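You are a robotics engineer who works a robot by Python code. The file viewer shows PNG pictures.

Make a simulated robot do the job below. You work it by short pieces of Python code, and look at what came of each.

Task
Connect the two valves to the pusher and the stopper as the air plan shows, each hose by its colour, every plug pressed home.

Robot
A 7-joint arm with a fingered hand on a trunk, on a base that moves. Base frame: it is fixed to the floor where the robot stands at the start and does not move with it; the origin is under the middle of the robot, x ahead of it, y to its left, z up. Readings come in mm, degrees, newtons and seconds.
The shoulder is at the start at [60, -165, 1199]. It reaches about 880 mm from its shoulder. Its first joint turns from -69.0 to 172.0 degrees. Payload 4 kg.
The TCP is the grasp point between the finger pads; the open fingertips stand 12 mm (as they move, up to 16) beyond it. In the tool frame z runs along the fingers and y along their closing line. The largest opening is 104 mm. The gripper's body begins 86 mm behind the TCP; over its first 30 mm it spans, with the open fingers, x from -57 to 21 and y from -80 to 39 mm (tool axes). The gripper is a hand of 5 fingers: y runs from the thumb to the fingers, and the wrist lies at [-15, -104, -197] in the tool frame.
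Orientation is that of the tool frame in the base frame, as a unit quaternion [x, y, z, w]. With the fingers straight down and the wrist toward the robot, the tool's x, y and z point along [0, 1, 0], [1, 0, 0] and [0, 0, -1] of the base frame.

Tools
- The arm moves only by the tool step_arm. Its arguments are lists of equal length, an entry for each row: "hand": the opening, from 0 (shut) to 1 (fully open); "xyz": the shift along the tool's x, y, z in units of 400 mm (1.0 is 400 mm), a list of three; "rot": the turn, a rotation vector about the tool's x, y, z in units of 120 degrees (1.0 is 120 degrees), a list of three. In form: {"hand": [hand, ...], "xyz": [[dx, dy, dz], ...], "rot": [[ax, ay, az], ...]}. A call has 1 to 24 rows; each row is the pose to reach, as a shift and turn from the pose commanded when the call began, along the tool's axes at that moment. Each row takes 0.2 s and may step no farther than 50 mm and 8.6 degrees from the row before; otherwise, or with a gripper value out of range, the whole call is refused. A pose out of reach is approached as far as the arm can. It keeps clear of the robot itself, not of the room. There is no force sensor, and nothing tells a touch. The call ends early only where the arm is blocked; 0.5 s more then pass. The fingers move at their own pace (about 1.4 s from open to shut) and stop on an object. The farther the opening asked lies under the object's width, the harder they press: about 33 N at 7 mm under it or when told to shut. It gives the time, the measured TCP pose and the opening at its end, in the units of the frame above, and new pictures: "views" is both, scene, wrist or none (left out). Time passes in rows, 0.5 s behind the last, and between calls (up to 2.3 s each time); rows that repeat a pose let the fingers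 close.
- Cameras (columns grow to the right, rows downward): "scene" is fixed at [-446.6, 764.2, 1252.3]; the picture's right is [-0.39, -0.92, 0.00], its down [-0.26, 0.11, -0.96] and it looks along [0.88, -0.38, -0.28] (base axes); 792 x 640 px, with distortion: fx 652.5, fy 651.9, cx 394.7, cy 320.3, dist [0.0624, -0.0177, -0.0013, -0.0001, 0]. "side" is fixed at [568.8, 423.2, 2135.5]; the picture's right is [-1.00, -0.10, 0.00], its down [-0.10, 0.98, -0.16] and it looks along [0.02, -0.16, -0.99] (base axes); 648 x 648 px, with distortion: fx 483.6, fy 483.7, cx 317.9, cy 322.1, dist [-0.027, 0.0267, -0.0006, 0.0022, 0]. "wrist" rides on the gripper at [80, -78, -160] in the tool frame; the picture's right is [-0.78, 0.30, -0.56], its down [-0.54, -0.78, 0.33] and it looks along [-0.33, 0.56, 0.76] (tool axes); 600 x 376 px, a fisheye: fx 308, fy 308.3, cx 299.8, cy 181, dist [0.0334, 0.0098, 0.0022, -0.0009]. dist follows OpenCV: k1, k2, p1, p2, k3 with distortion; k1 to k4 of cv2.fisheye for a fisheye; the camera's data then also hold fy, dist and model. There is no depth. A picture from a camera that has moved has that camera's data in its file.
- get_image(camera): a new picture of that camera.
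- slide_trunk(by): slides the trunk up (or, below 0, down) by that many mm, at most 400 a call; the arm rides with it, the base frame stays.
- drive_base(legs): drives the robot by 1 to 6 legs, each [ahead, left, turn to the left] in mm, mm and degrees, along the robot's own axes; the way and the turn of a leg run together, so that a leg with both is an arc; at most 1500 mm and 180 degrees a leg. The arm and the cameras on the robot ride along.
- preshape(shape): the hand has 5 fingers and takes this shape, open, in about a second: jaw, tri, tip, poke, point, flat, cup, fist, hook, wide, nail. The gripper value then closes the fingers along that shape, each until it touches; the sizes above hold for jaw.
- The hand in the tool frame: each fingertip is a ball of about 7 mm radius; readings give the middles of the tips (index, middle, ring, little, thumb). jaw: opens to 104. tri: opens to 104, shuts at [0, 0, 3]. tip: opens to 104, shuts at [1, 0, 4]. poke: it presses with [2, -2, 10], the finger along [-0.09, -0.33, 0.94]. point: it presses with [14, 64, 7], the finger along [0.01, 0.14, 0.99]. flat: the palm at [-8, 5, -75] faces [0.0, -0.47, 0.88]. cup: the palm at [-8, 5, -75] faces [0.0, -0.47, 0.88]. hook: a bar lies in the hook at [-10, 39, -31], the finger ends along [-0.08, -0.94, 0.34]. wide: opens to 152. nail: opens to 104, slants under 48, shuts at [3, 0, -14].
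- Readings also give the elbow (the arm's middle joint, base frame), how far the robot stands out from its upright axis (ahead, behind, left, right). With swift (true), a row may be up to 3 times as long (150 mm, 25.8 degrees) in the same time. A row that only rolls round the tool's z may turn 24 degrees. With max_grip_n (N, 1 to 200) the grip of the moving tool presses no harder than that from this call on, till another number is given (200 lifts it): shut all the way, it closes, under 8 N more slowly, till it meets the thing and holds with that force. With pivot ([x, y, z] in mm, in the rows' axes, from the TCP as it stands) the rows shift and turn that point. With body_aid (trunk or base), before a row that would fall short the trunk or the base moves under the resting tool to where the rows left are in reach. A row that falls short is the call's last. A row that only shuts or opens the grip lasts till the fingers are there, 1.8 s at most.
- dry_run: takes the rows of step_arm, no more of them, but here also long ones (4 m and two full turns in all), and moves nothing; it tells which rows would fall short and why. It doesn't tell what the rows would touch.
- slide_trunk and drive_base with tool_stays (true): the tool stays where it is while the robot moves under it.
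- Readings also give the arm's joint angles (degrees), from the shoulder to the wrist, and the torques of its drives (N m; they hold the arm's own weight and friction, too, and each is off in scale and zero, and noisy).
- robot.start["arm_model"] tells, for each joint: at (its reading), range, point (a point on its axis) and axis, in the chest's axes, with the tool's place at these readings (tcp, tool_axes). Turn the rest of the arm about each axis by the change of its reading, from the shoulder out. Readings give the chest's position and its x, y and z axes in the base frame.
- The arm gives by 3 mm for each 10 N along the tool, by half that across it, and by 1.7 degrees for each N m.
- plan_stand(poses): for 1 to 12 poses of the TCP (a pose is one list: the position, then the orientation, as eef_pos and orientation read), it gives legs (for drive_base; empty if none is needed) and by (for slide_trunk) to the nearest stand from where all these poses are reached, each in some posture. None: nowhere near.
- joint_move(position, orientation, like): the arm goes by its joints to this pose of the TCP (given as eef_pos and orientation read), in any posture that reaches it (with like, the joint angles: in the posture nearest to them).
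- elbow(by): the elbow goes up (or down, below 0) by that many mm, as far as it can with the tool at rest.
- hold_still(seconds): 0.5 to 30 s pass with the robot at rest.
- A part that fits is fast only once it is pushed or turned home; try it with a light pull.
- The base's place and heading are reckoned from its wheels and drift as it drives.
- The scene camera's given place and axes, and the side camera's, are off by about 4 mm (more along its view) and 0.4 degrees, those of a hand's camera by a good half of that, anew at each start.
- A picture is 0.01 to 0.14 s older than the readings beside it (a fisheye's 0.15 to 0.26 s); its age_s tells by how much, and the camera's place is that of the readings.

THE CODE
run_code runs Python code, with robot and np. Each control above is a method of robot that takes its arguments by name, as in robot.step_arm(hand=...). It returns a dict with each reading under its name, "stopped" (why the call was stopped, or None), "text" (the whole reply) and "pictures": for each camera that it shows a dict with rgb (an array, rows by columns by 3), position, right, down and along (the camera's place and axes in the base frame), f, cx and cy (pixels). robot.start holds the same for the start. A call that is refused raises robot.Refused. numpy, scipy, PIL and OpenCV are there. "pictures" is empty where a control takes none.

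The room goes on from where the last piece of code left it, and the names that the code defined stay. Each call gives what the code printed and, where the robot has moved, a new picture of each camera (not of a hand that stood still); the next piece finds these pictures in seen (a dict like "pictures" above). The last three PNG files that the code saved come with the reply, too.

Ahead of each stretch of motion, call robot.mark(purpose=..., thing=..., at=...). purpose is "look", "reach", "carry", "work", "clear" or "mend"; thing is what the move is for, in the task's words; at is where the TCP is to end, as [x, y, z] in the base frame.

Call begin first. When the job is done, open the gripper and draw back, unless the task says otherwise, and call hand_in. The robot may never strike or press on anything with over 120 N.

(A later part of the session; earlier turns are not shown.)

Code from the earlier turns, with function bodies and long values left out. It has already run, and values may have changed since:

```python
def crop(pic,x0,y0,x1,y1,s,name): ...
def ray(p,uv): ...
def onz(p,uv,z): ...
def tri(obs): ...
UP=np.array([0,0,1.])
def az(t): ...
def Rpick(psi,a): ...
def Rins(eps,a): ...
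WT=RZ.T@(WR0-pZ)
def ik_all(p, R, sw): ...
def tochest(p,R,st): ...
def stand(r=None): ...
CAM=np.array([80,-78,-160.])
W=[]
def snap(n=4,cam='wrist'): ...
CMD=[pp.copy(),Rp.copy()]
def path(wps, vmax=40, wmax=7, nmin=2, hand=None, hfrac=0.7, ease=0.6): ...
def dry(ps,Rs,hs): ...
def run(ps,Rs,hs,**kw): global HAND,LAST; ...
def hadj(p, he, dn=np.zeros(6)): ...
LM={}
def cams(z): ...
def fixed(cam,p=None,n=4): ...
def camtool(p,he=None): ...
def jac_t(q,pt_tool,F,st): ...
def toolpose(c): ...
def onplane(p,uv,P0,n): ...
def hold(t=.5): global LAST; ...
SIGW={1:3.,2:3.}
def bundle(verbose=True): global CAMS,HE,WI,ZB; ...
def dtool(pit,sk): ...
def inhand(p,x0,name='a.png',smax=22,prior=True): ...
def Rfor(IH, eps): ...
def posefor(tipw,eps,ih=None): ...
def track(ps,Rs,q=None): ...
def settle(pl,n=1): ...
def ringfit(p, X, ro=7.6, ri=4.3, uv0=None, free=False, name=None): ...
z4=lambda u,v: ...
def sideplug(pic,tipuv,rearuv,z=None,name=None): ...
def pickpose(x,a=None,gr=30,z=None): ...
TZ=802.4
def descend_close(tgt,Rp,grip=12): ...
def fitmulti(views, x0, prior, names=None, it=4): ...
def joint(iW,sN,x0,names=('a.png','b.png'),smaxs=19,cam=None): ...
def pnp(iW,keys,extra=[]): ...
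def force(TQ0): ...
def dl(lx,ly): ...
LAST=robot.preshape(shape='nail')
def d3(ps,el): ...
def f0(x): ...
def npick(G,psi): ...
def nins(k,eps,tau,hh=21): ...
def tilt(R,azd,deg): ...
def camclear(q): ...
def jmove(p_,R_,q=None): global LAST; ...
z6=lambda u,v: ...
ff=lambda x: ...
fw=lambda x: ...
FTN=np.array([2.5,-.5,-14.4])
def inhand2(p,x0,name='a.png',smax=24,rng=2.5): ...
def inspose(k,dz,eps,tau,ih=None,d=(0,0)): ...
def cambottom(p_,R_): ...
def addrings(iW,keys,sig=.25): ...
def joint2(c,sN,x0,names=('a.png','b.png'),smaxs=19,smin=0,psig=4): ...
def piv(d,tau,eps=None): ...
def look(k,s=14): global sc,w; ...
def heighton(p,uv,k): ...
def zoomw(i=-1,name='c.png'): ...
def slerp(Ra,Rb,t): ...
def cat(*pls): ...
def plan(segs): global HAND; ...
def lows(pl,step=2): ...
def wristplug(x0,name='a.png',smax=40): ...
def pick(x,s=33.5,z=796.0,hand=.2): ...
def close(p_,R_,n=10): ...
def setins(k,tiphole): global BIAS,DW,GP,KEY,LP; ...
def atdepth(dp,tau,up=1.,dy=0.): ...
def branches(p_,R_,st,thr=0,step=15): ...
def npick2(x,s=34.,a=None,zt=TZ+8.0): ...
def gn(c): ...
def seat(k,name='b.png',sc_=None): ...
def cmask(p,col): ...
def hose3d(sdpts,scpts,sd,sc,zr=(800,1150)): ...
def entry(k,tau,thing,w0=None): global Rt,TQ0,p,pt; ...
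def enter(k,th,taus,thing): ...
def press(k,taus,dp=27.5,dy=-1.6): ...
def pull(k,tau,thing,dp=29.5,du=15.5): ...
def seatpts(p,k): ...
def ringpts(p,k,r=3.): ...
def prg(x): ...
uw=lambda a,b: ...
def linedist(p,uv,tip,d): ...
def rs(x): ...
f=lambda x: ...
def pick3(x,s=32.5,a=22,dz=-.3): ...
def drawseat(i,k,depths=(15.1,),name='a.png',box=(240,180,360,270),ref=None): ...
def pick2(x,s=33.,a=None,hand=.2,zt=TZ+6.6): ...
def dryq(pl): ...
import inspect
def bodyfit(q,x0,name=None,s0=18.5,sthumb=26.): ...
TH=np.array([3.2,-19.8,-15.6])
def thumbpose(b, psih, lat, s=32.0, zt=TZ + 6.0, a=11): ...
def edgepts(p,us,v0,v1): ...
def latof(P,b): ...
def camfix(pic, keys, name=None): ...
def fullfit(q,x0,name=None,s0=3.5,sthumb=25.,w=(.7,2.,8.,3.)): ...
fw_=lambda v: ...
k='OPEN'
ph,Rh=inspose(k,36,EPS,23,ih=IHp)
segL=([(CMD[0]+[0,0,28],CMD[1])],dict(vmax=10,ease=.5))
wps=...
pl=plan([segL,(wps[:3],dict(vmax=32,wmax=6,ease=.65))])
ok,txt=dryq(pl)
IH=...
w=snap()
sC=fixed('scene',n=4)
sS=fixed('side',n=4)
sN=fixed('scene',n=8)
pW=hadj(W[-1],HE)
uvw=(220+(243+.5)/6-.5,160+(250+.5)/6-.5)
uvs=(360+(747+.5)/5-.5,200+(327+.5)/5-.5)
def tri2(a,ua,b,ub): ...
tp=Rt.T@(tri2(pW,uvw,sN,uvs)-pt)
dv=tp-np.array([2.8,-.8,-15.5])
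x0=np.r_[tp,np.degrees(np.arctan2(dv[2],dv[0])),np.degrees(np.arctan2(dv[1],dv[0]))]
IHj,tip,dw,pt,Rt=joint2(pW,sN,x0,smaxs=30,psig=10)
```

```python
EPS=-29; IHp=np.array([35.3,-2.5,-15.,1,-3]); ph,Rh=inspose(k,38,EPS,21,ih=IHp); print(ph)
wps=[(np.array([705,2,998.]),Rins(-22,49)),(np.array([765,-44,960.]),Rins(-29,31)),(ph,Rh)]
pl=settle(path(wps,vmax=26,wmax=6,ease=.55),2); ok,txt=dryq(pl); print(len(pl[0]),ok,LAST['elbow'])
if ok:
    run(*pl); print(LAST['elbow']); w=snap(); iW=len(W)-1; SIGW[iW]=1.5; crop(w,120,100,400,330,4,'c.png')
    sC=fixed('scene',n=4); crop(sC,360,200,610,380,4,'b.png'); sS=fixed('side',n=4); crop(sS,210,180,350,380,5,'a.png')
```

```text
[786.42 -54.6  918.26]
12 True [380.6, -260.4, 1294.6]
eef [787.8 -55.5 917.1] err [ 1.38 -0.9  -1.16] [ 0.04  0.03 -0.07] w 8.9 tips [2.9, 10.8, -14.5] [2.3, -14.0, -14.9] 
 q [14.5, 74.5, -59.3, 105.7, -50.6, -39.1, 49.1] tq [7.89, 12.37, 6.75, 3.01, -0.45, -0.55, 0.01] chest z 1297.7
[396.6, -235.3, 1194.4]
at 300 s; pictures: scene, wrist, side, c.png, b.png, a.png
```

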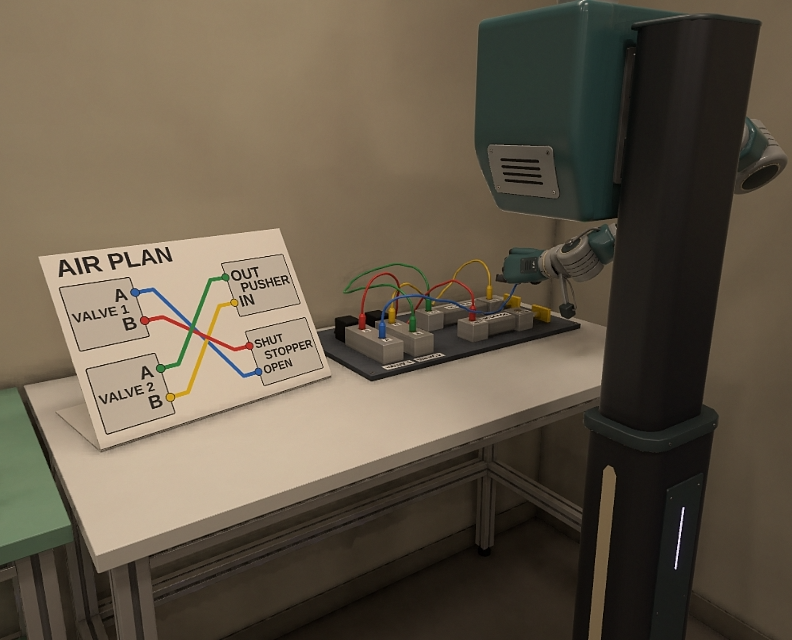

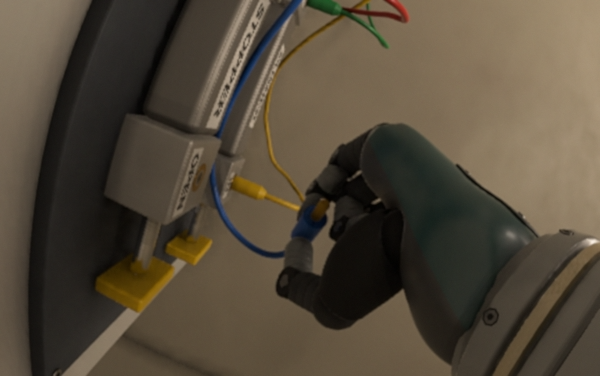

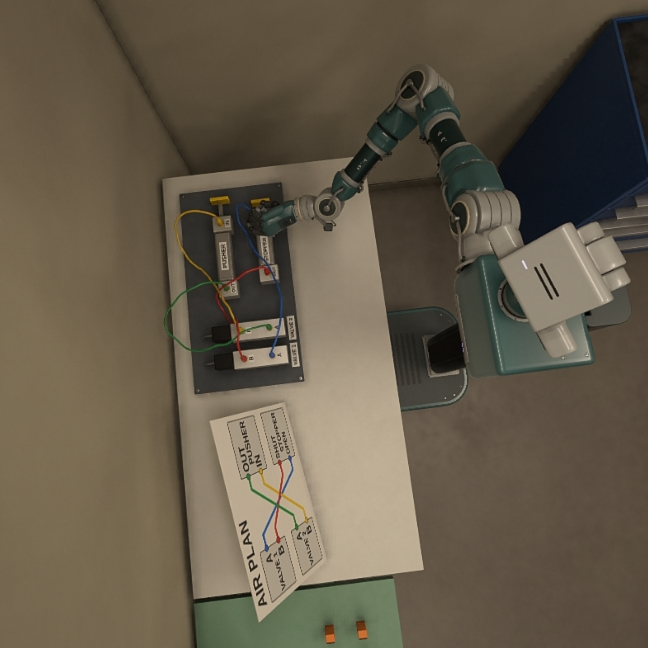

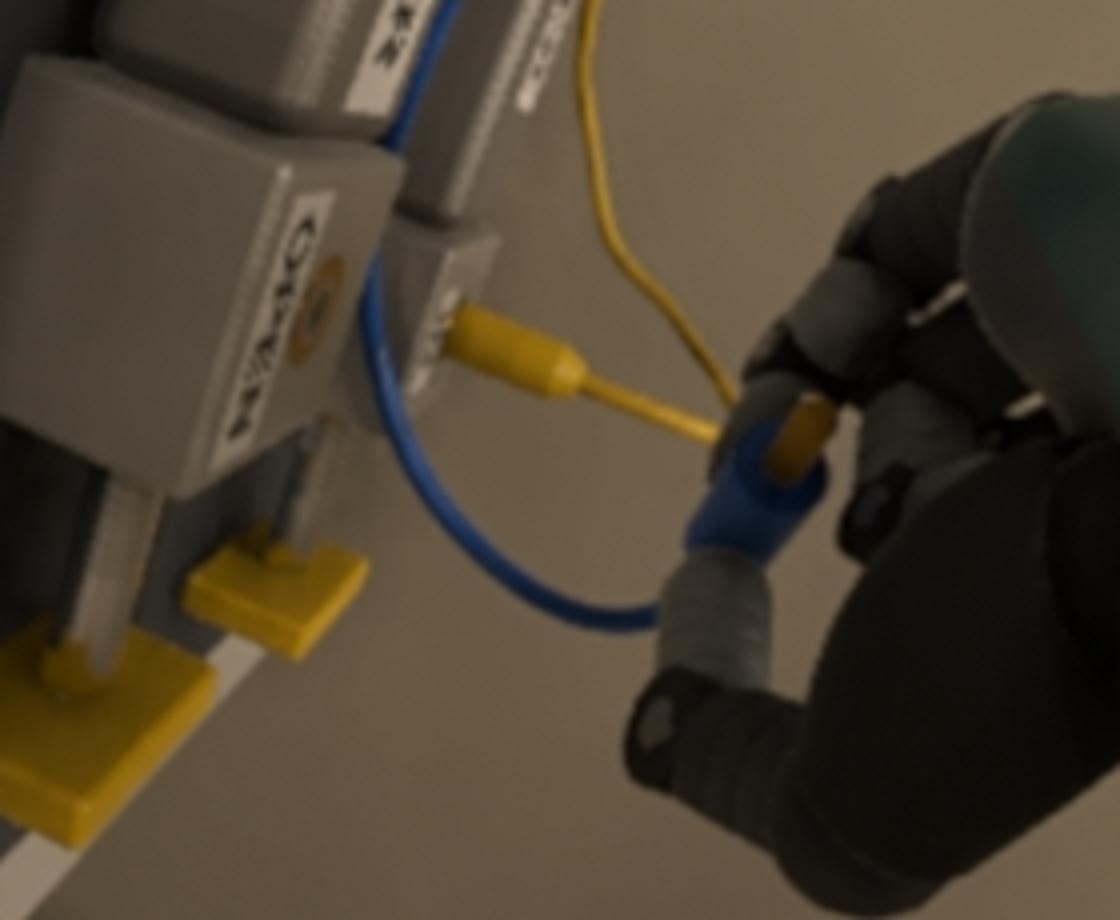

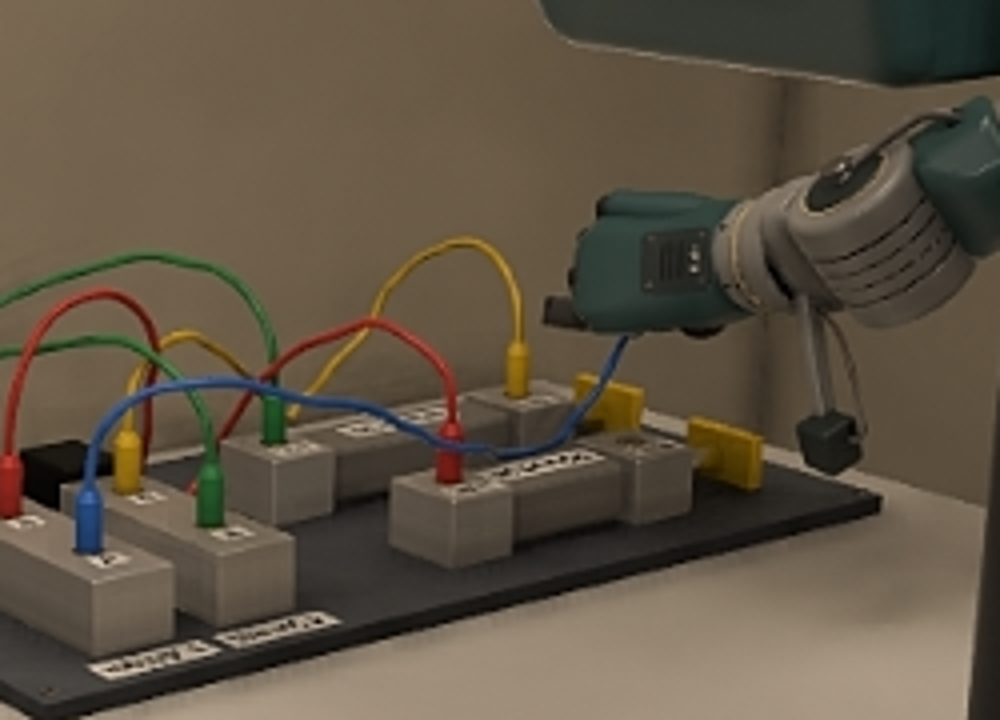

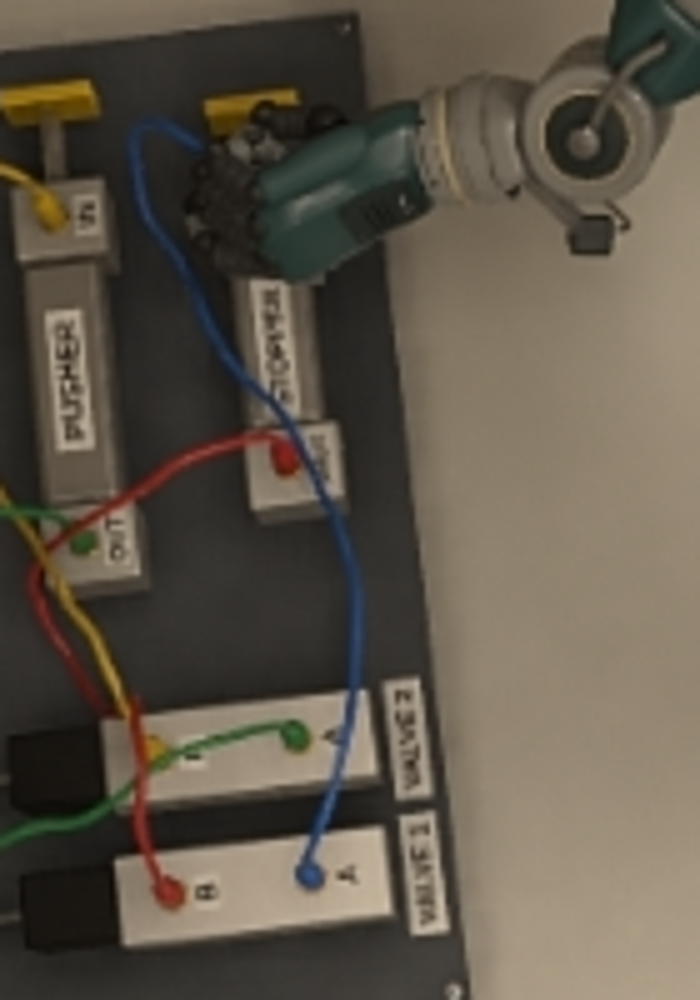

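```python
sdp=[(210+(a+.5)/5-.5,180+(b+.5)/5-.5) for a,b in [(312,860),(325,820),(342,760),(355,680),(357,600),(340,520),(310,460),(270,405),(225,355),(195,290),(160,235),(138,180),(138,135),(165,125)]]
scp=[(360+(a+.5)/4-.5,200+(b+.5)/4-.5) for a,b in [(90,485),(100,435),(135,400),(200,382),(270,390),(350,404),(410,428),(460,446),(515,452),(560,442),(590,405),(612,370),(627,337)]]
H3=hose3d(sdp,scp,sS,sC,zr=(830,1000))
pt,Rt=toolpose(hadj(W[-1],HE)); P3=np.vstack([LM['V1A']+UP*33.5,H3,pt+Rt@[0,-4,0]]); print('length',np.linalg.norm(np.diff(P3,axis=0),axis=1).sum())
print('table corner',onz(sS,(362,156),TZ),onz(sS,(163,179),TZ),'board corner',onz(sS,(282,182.5),813))
for b in ([612,-140,-95],[612,-140,-105],[600,-120,-110]):
    p_,R_=npick2(np.array(b,float),33,a=17,zt=TZ+6); print(p_,(p_+R_@WT).round(),(p_+R_@CAM).round(),round(np.linalg.norm((p_+R_@[-13,0,-18]-LM['V1A'])[:2])))
    pc,Rc=tochest(p_,R_,stand()); print([(sw,q_.round().astype(int).tolist(),round(m)) for sw in (-135,-120,-105,-90,-75) for q_,m,el in ik_all(pc,Rc,sw) if m>0 and q_[5]<0])
```

```text
[691. 310. 912.] 0.1
[685. 291. 931.] 0.2
[679. 261. 938.] 0.2
[677. 218. 929.] 0.0
[682. 174. 916.] 0.2
[697. 128. 893.] 0.0
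[719.  92. 876.] 0.2
[745.  60. 863.] 0.2
[775.  30. 851.] 0.2
[797.  -8. 843.] 0.2
[821. -39. 840.] 0.1
[834. -64. 856.] 0.1
[831. -79. 884.] 0.2
[814. -80. 900.] 2.8
length 572.1438658086564
table corner [ 498.82 -303.34  802.4 ] [1077.49 -178.24  802.4 ] board corner [ 725.04 -193.42  813.  ]
[ 614.22 -108.89  793.9 ] [725. -46. 978.] [ 689. -145.  970.] 413
[(-135, [78, 51, -135, 75, 111, -74, -142], 12), (-120, [66, 56, -113, 75, 98, -84, -139], 31), (-105, [50, 58, -87, 75, 87, -93, -139], 22), (-90, [34, 55, -62, 75, 75, -102, -141], 13), (-75, [22, 50, -41, 75, 62, -111, -144], 4)]
[ 619.59 -109.75  793.9 ] [739. -67. 978.] [ 687. -159.  970.] 413
[(-135, [76, 52, -133, 70, 117, -75, -140], 14), (-120, [64, 56, -111, 70, 104, -84, -137], 31), (-105, [49, 57, -86, 70, 92, -92, -136], 23), (-90, [35, 55, -62, 70, 80, -101, -136], 14), (-75, [24, 50, -41, 70, 67, -110, -139], 5)]
[610.19 -90.53 793.9 ] [733. -59. 978.] [ 673. -145.  970.] 396
[(-135, [77, 51, -134, 72, 120, -73, -136], 13), (-120, [65, 56, -112, 72, 107, -82, -132], 33), (-105, [49, 58, -87, 72, 95, -91, -130], 24), (-90, [35, 55, -62, 72, 83, -100, -130], 15), (-75, [24, 50, -41, 72, 71, -109, -132], 6)]
at 300 s; pictures: none, as the robot has not moved
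```

```python
bT=np.array([614,-182,-100.]); pT,RT=npick2(bT,33,a=17,zt=TZ+6); print(pT)
wps=[(np.array([775,-60,985.]),Rins(-17,32)),(np.array([705,-95,1008.]),Rins(22,60)),(np.array([638,-138,925.]),Rins(64,92)),(pT+[0,0,45],RT)]
pl=settle(path(wps,vmax=34,wmax=7.5,ease=.5),1); print(len(pl[0])); print(dry(*tuple(a[-24:] for a in pl))); lows(pl,2)
for a,b in list(zip(pl[0],pl[1]))[::3]:
    pc,Rc=tochest(a,b,stand()); print(a.round(),(a+b@WT).round(),[(sw,q_.round().astype(int)[3:].tolist()) for sw in (-120,-105,-90) for q_,m,el in ik_all(pc,Rc,sw) if m>0 and q_[5]<0])
```

```text
[ 618.92 -151.21  793.9 ]
22
every row is in reach
fingertips at the last pose, as now bent (base frame): [[609.0, -148.0, 853.0], [627.0, -127.0, 890.0], [632.0, -110.0, 892.0], [635.0, -98.0, 894.0], [633.0, -152.0, 854.0]]
tcp [781. -57. 961.] low [760.  23. 959.] cam [586. -59. 961.] 945
tcp [772. -62. 988.] low [772. -36. 988.] cam [ 581.  -93. 1012.] 997
tcp [753. -70. 999.] low [749. -45. 999.] cam [ 577. -137. 1049.] 1035
tcp [ 728.  -83. 1006.] low [ 719.  -59. 1007.] cam [ 581. -184. 1083.] 1070
tcp [ 704.  -96. 1008.] low [ 689.  -75. 1011.] cam [ 597. -225. 1108.] 1097
tcp [ 681. -110.  996.] low [663. -92. 998.] cam [ 619. -243. 1123.] 1112
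tcp [ 660. -123.  968.] low [ 638. -109.  972.] cam [ 644. -249. 1117.] 1105
tcp [ 643. -135.  936.] low [ 619. -125.  940.] cam [ 668. -243. 1096.] 1085
tcp [ 630. -143.  899.] low [ 606. -137.  904.] cam [ 682. -224. 1069.] 1058
tcp [ 622. -149.  856.] low [ 597. -145.  862.] cam [ 689. -203. 1032.] 1021
tcp [ 619. -151.  839.] low [ 643. -157.  845.] cam [ 691. -194. 1015.] 1005
[784. -56. 938.] [ 581.  -72. 1031.] [(-120, [109, -49, -41, 59]), (-105, [109, -46, -31, 44]), (-90, [109, -35, -23, 23])]
[772. -62. 988.] [ 596. -123. 1112.] [(-120, [112, -63, -14, 78]), (-105, [112, -6, -6, 12]), (-90, [112, 61, -13, -63])]
[ 741.  -76. 1003.] [ 622. -181. 1160.] [(-105, [105, 135, -28, -126]), (-90, [105, 116, -38, -114])]
[ 704.  -96. 1008.] [ 667. -224. 1188.] [(-120, [93, 156, -55, -144]), (-105, [93, 140, -61, -133]), (-90, [93, 126, -69, -125])]
[ 670. -117.  983.] [ 708. -209. 1183.] [(-120, [86, 140, -73, -142]), (-105, [86, 128, -80, -135]), (-90, [86, 116, -89, -129])]
[ 643. -135.  936.] [ 737. -174. 1135.] [(-120, [81, 125, -85, -144]), (-105, [81, 114, -93, -140]), (-90, [81, 103, -103, -136])]
[ 626. -147.  877.] [ 739. -124. 1068.] [(-120, [79, 109, -87, -143]), (-105, [79, 98, -97, -140]), (-90, [79, 87, -107, -140])]
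[ 619. -151.  839.] [ 734.  -98. 1023.] [(-120, [76, 101, -88, -142]), (-105, [76, 89, -97, -141]), (-90, [76, 77, -106, -142])]
at 300 s; pictures: scene, wrist, side
```

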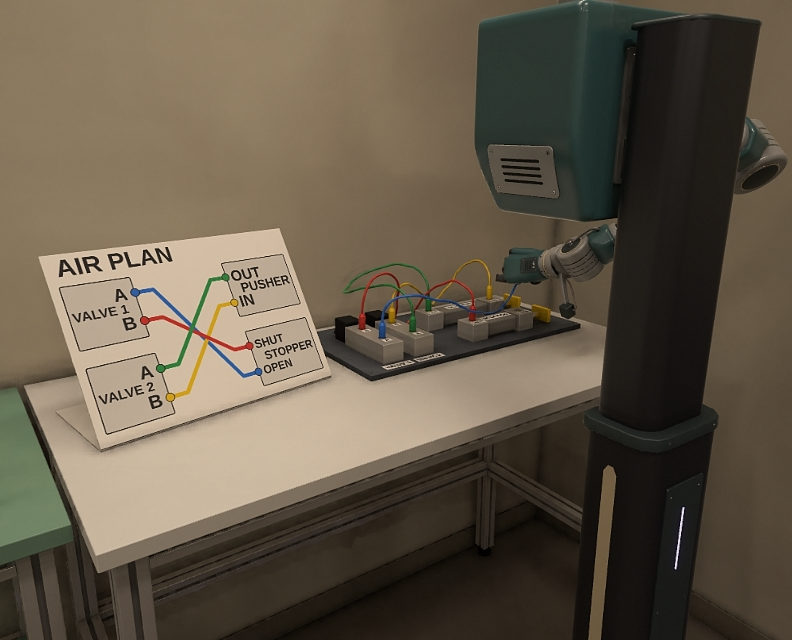

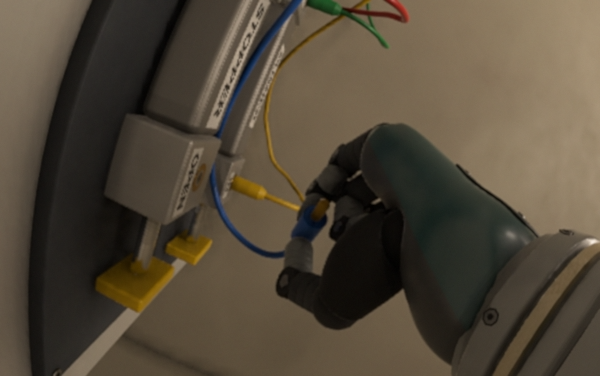

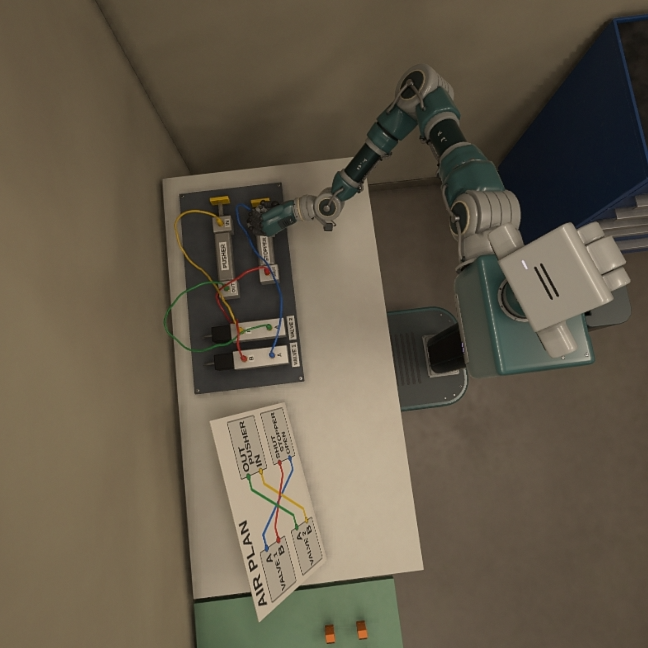

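```python
wps=[(np.array([772,-56,980.]),Rins(-28,40)),(np.array([705,-85,1005.]),Rins(-3,73)),(np.array([642,-132,930.]),Rins(52,99)),(pT+[0,0,45],RT)]
pl=settle(path(wps,vmax=36,wmax=7.6,ease=.35),1); ok,txt=dryq(tuple(a[-24:] for a in pl)); print(len(pl[0]),ok)
q6s=[[round(min([abs(q_[5]) for q_,m_,el_ in ik_all(*tochest(a,b,stand()),sw)] or [999])) for a,b in list(zip(pl[0],pl[1]))[:12]] for sw in (-115,-100)]; print(q6s)
if ok and len(pl[0])<=24:
    robot.mark(purpose='mend',thing='blue hose plug, swivelled in the pinch: lay it on the table',at=pT.round().tolist())
    run(*pl); w=snap(); crop(w,200,140,400,320,5,'c.png')
    sC=fixed('scene',n=4); crop(sC,360,200,630,400,4,'b.png'); sS=fixed('side',n=4); crop(sS,220,150,380,380,4,'a.png')
```

```text
22 True
[[39, 33, 27, 18, 11, 12, 22, 34, 44, 53, 61, 68], [31, 27, 25, 21, 20, 25, 34, 43, 53, 62, 69, 76]]
eef [ 619.8 -153.   839.7] err [ 0.88 -1.79  0.8 ] [ 0.04  0.14 -0.02] w 8.6 tips [3.5, 11.2, -14.5] [2.2, -13.2, -15.0] 
 q [31.6, 61.5, -53.7, 76.3, 76.8, -107.0, -142.2] tq [10.73, 10.84, 5.87, 1.96, 0.1, -0.88, 0.02] chest z 1299.2
at 306 s; pictures: scene, wrist, side, c.png, b.png, a.png
```

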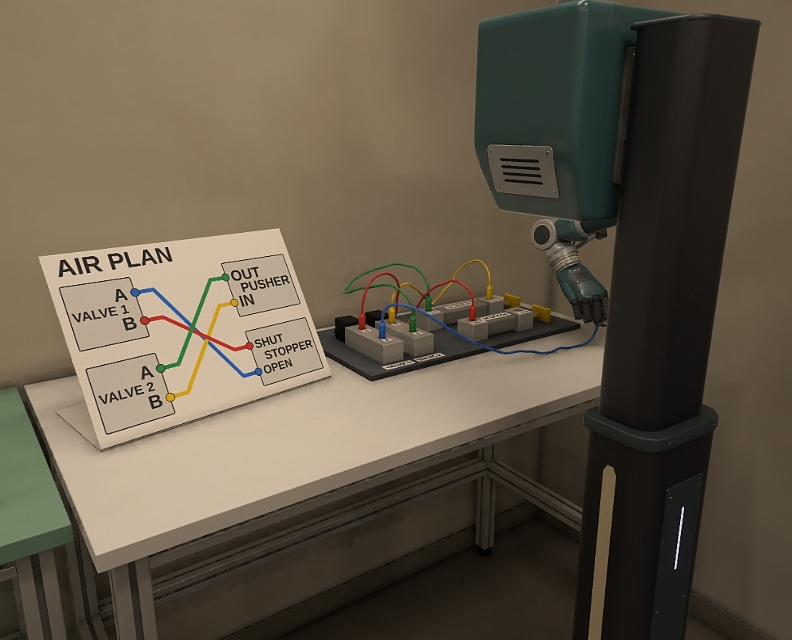

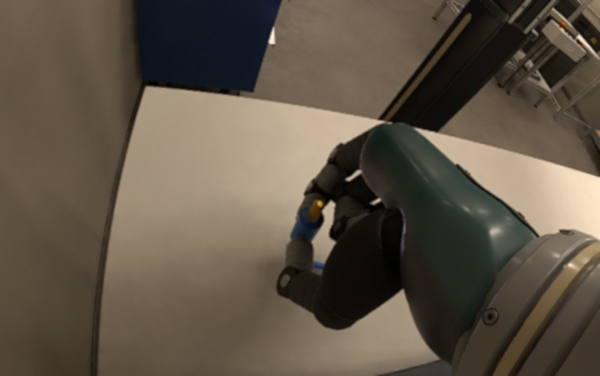

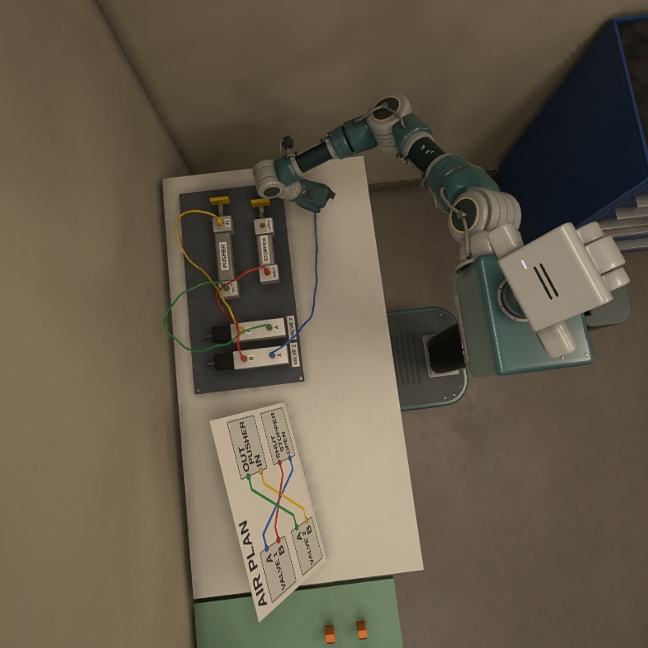

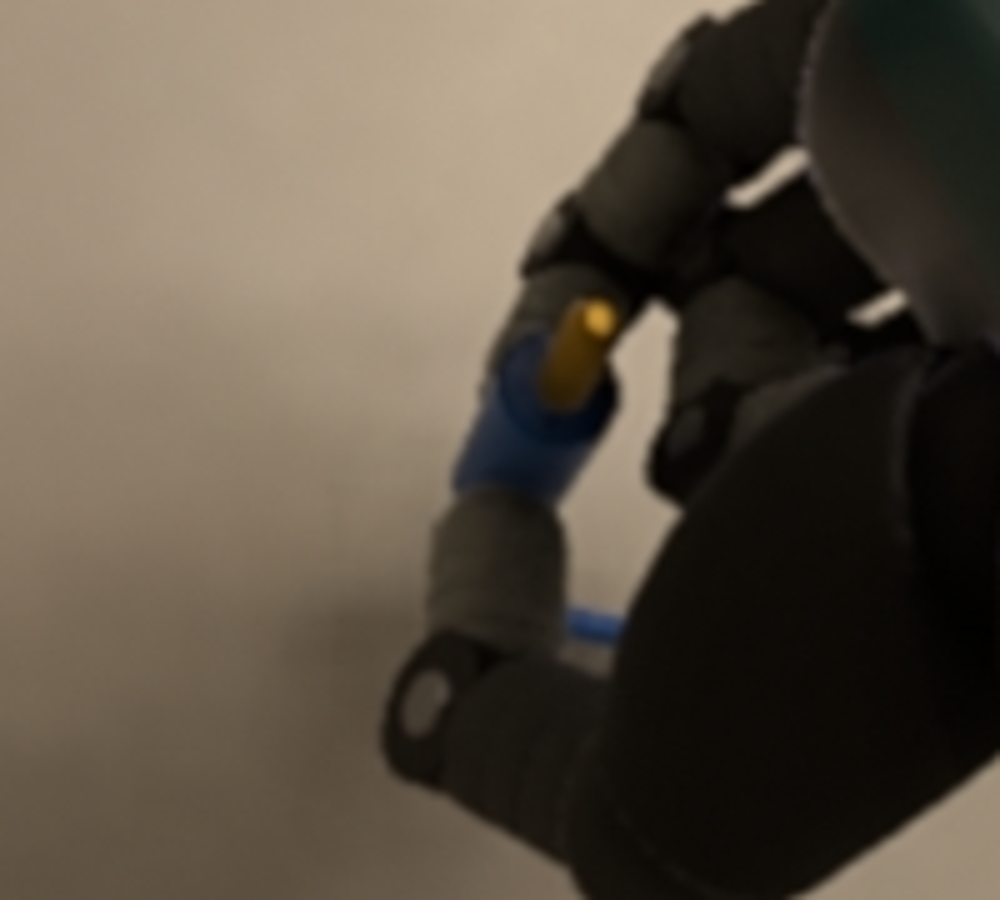

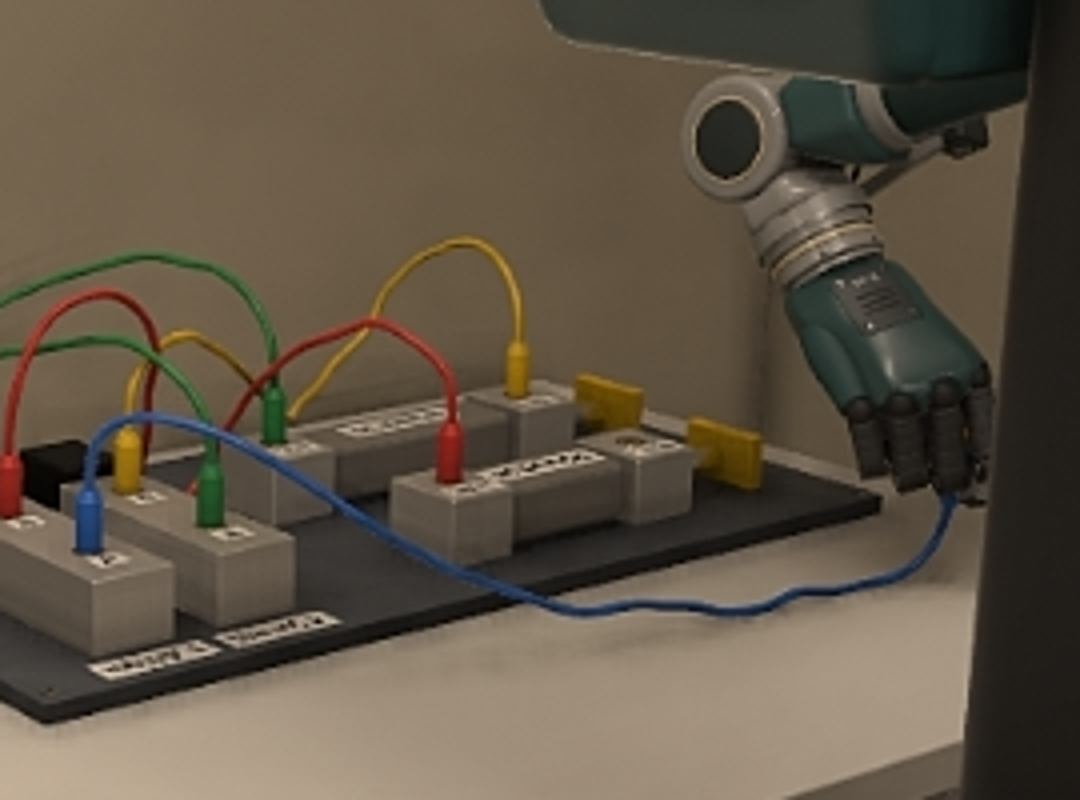

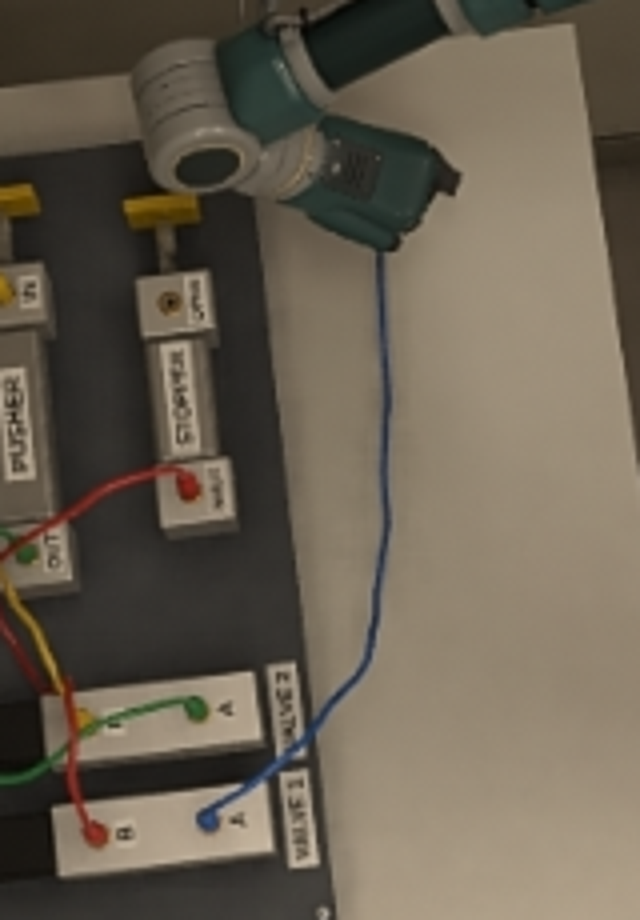

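```python
TQ1=np.array(LAST['joint torques']); h=az(bT[2])
pl=settle(path([(pT+h*6+[0,0,22],RT),(pT+h*16+[0,0,5],RT)],vmax=6,ease=.4),1); ok,txt=dryq(pl); print(len(pl[0]),ok)
if ok:
    run(*pl,max_grip_n=5); print(force(TQ1)); w=snap(); crop(w,200,140,400,320,5,'c.png')
    sS=fixed('side',n=4); crop(sS,220,150,380,380,4,'a.png')
```

```text
9 True
eef [ 617.8 -167.1  799.2] err [ 1.66 -0.14  0.3 ] [ 0.03  0.13 -0.11] w 8.2 tips [2.7, 10.2, -12.9] [3.0, -12.9, -15.1] 
 q [30.3, 58.2, -55.1, 68.5, 74.0, -102.8, -146.8] tq [9.58, 11.15, 5.39, 1.69, 0.07, -0.68, -0.02] chest z 1299.2
[0.53 0.7  2.44]
at 308 s; pictures: scene, wrist, side, c.png, a.png
```

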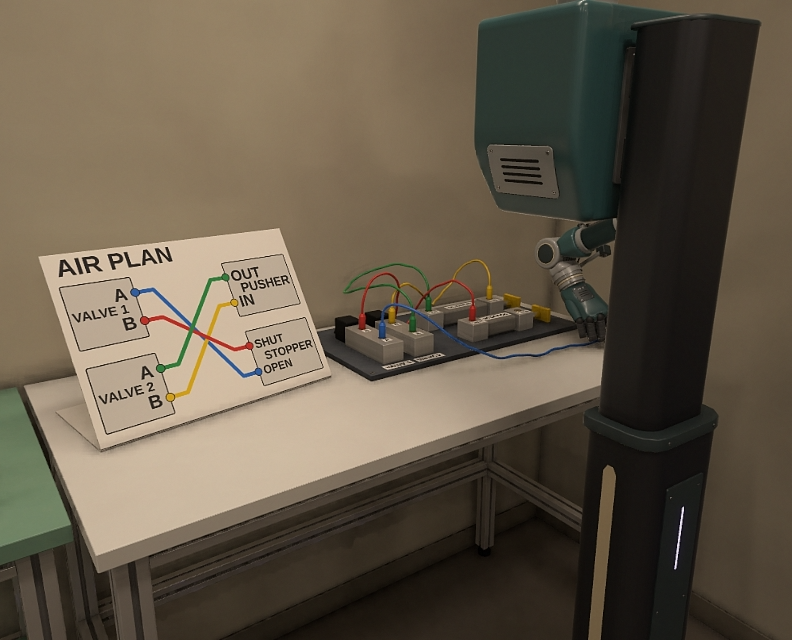

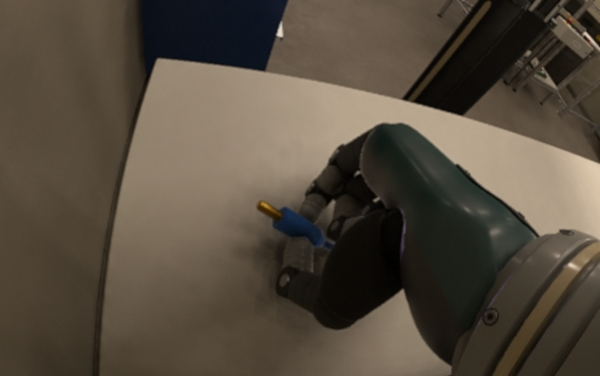

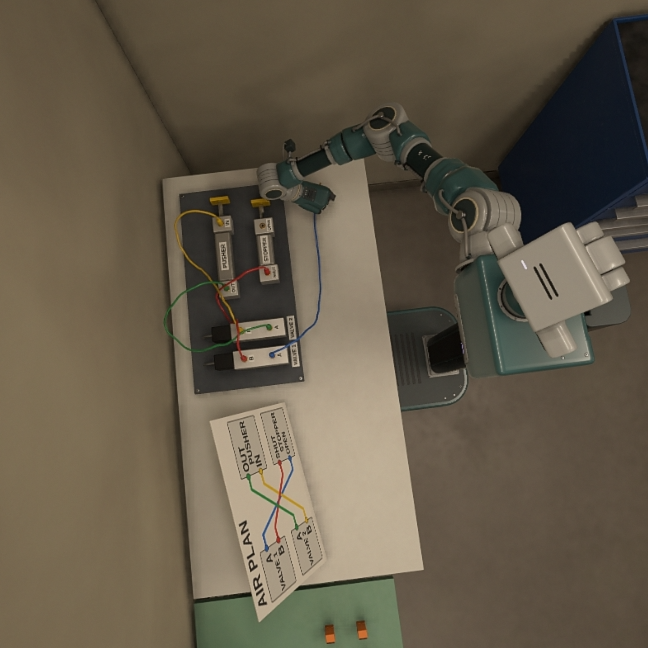

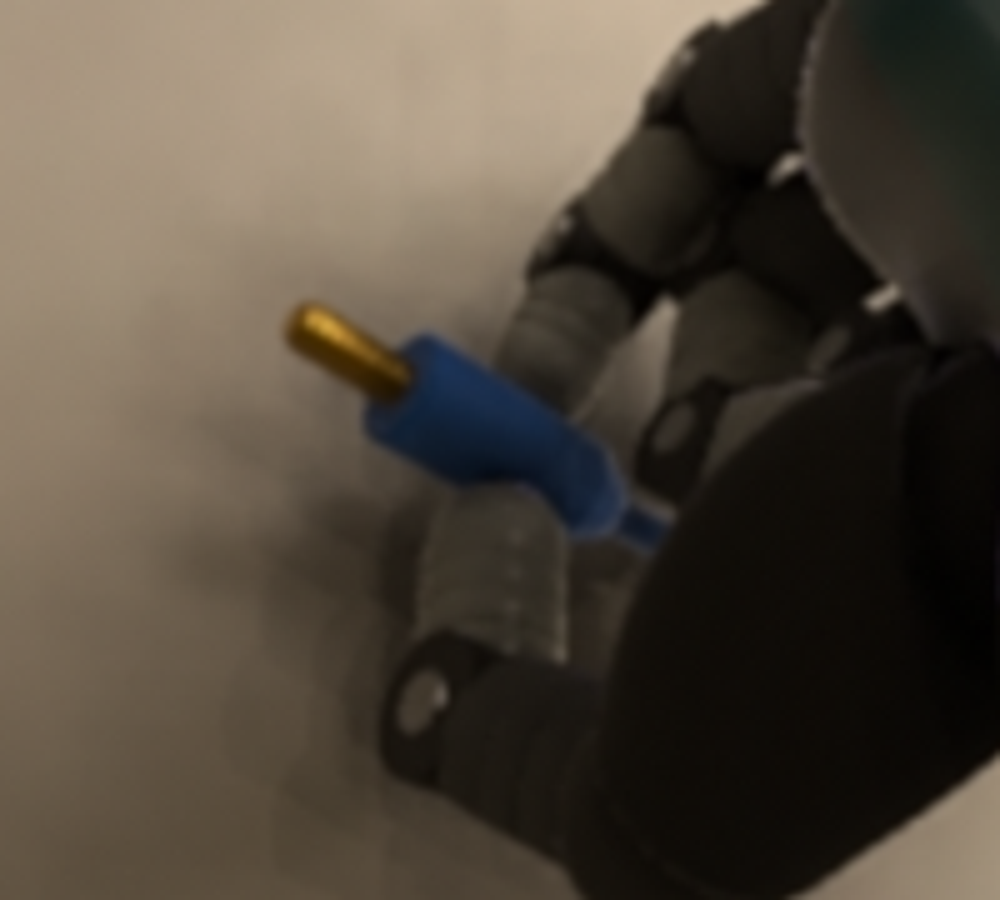

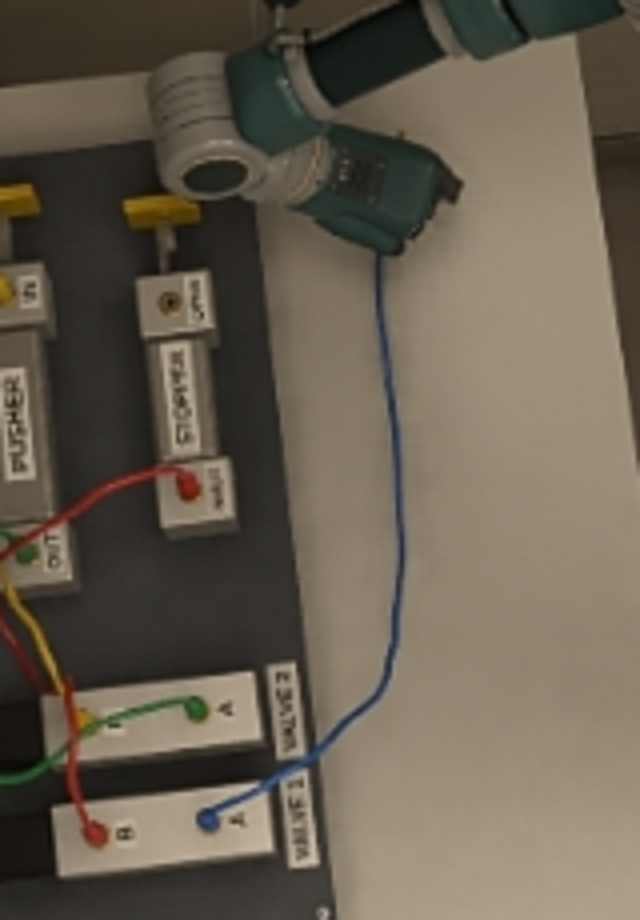

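```python
c1=pT+h*16+[0,0,.2]
run(*settle(plan([([(c1,RT)],dict(nmin=2)),([(c1,RT)],dict(nmin=2,hand=.22,hfrac=.5))]),3),max_grip_n=10); print(force(TQ1))
w=snap(); crop(w,200,140,400,320,5,'c.png'); sS=fixed('side',n=4); crop(sS,220,150,380,380,4,'a.png')
```

```text
eef [ 617.5 -167.6  793.5] err [ 1.36 -0.64 -0.6 ] [ 0.01 -0.03 -0.09] w 24.0 tips [2.4, 18.9, -13.4] [1.5, -19.7, -14.7] 
 q [30.2, 57.7, -55.2, 67.7, 73.7, -102.3, -147.1] tq [10.28, 11.2, 5.73, 1.67, 0.09, -0.78, -0.03] chest z 1299.2
[0.16 0.4  1.05]
at 310 s; pictures: scene, wrist, side, c.png, a.png
```

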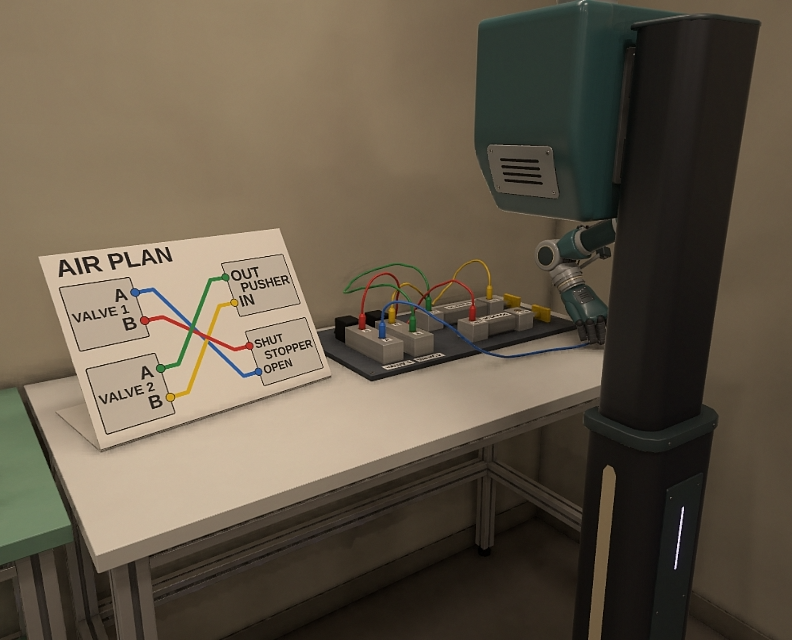

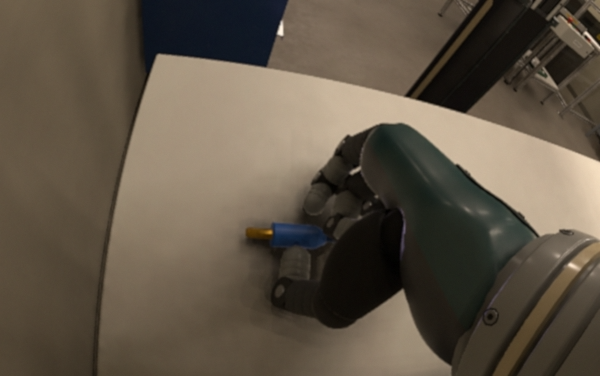

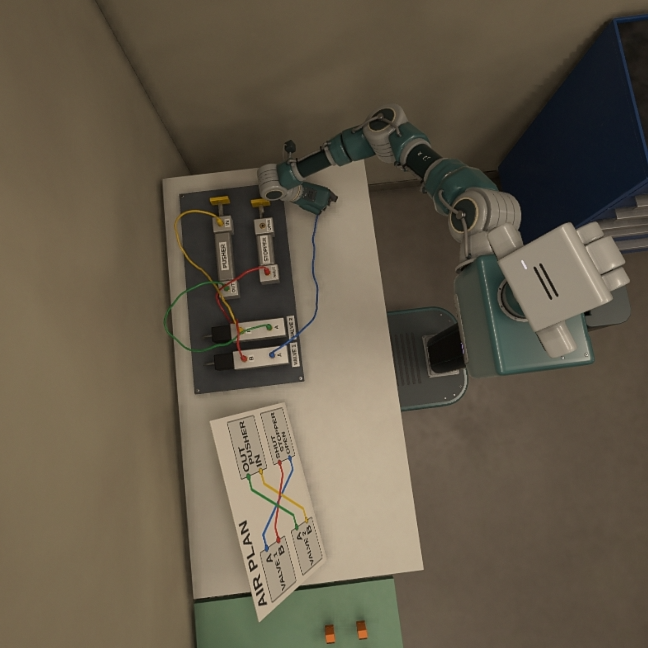

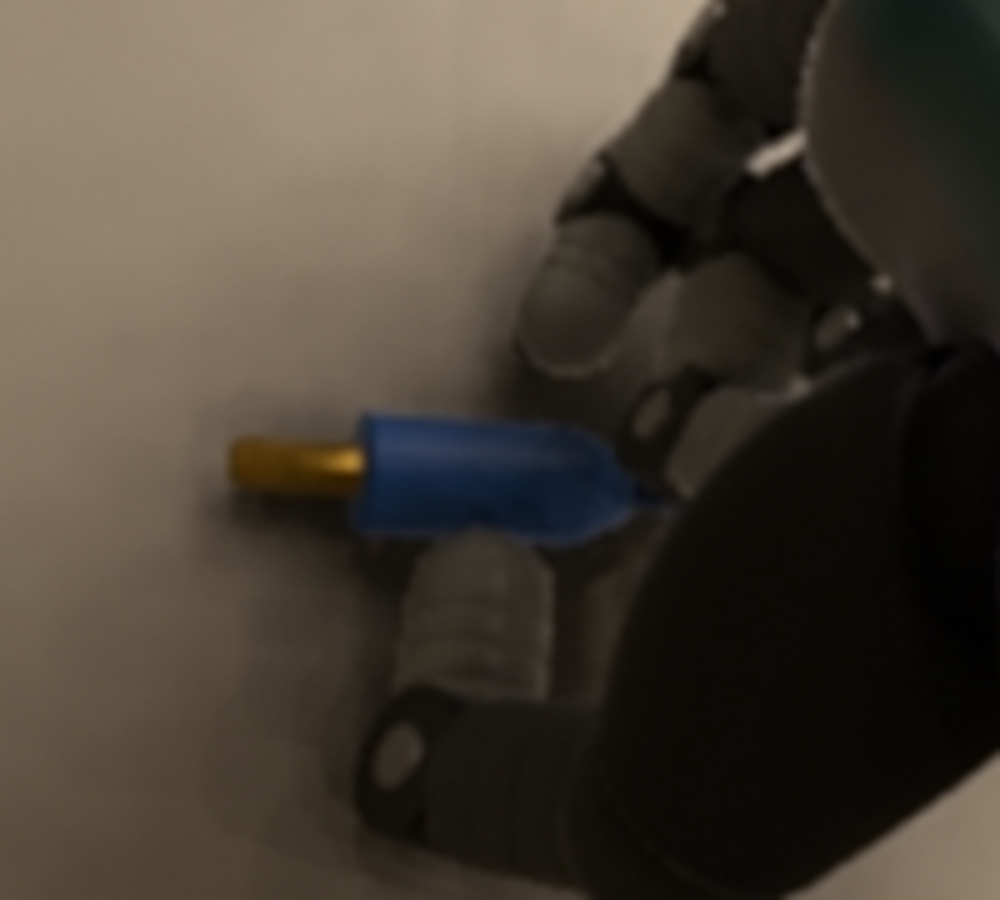

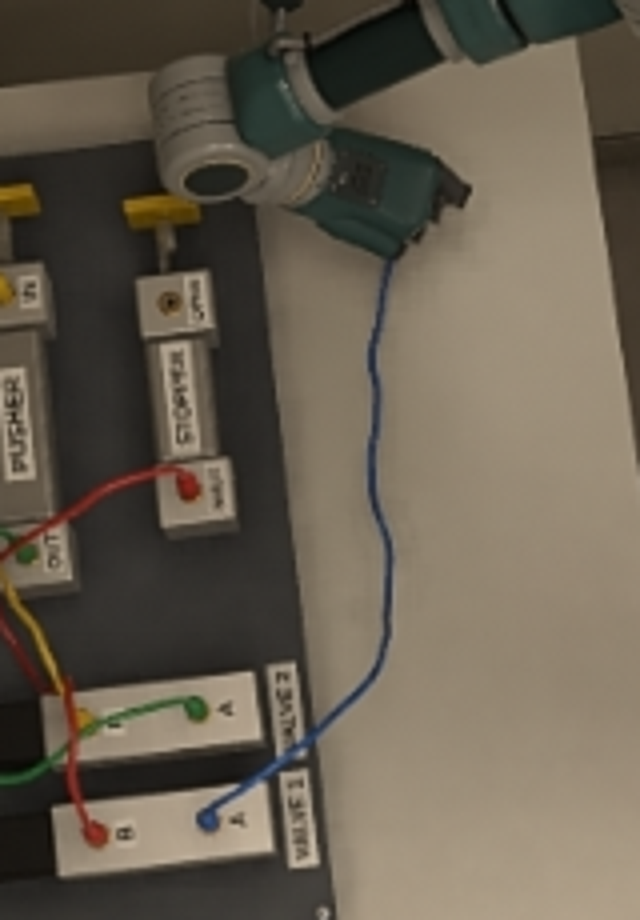

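```python
w=snap(); pW=hadj(W[-1],HE); pt,Rt=toolpose(pW)
xx=sideplug(pW,(245.7,232.2),(326.5,238),name='a.png')
print('thumb lat,s',latof(pt+Rt@TH,xx),'index',latof(pt+Rt@np.array([2.7,18.9,-13]),xx),pt-CMD[0])
for ps_ in (xx[2],xx[2]-8,xx[2]-14):
    G=np.r_[xx[:2],0]-az(xx[2])*32.5; R_=Rpick(ps_,17); p_=np.array([G[0],G[1],TZ+5.6])-R_@FTN
    pc,Rc=tochest(p_,R_,stand()); print(ps_,p_,[(sw,q_.round().astype(int).tolist(),round(m)) for sw in (-120,-105,-90) for q_,m,el in ik_all(pc,Rc,sw) if m>-5 and q_[5]<0])
```

```text
fit rms px 0.54 n 50 / 51
[ 626.1  -199.56  809.  ] -80.0394857420994 [ 626.16 -199.58  -78.71]
thumb lat,s (14.837950428427012, 26.67027838158108) index (-21.295850038000495, 40.52475672143161) [-0.4  -1.58  1.01]
-78.71406850180814 [ 619.67 -169.59  793.5 ] [(-120, [62, 61, -109, 76, 85, -85, -153], 19), (-105, [43, 62, -81, 76, 73, -94, -155], 17), (-90, [27, 58, -54, 76, 61, -103, -159], 12)]
-86.71406850180814 [ 619.41 -169.56  793.5 ] [(-120, [61, 60, -108, 73, 90, -85, -151], 21), (-105, [44, 61, -80, 73, 78, -94, -152], 20), (-90, [28, 57, -55, 73, 66, -103, -155], 12)]
-92.71406850180814 [ 619.21 -169.51  793.5 ] [(-120, [61, 60, -107, 70, 94, -85, -149], 23), (-105, [44, 60, -80, 70, 81, -94, -149], 21), (-90, [29, 57, -55, 70, 69, -103, -152], 12)]
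at 310 s; pictures: a.png
```

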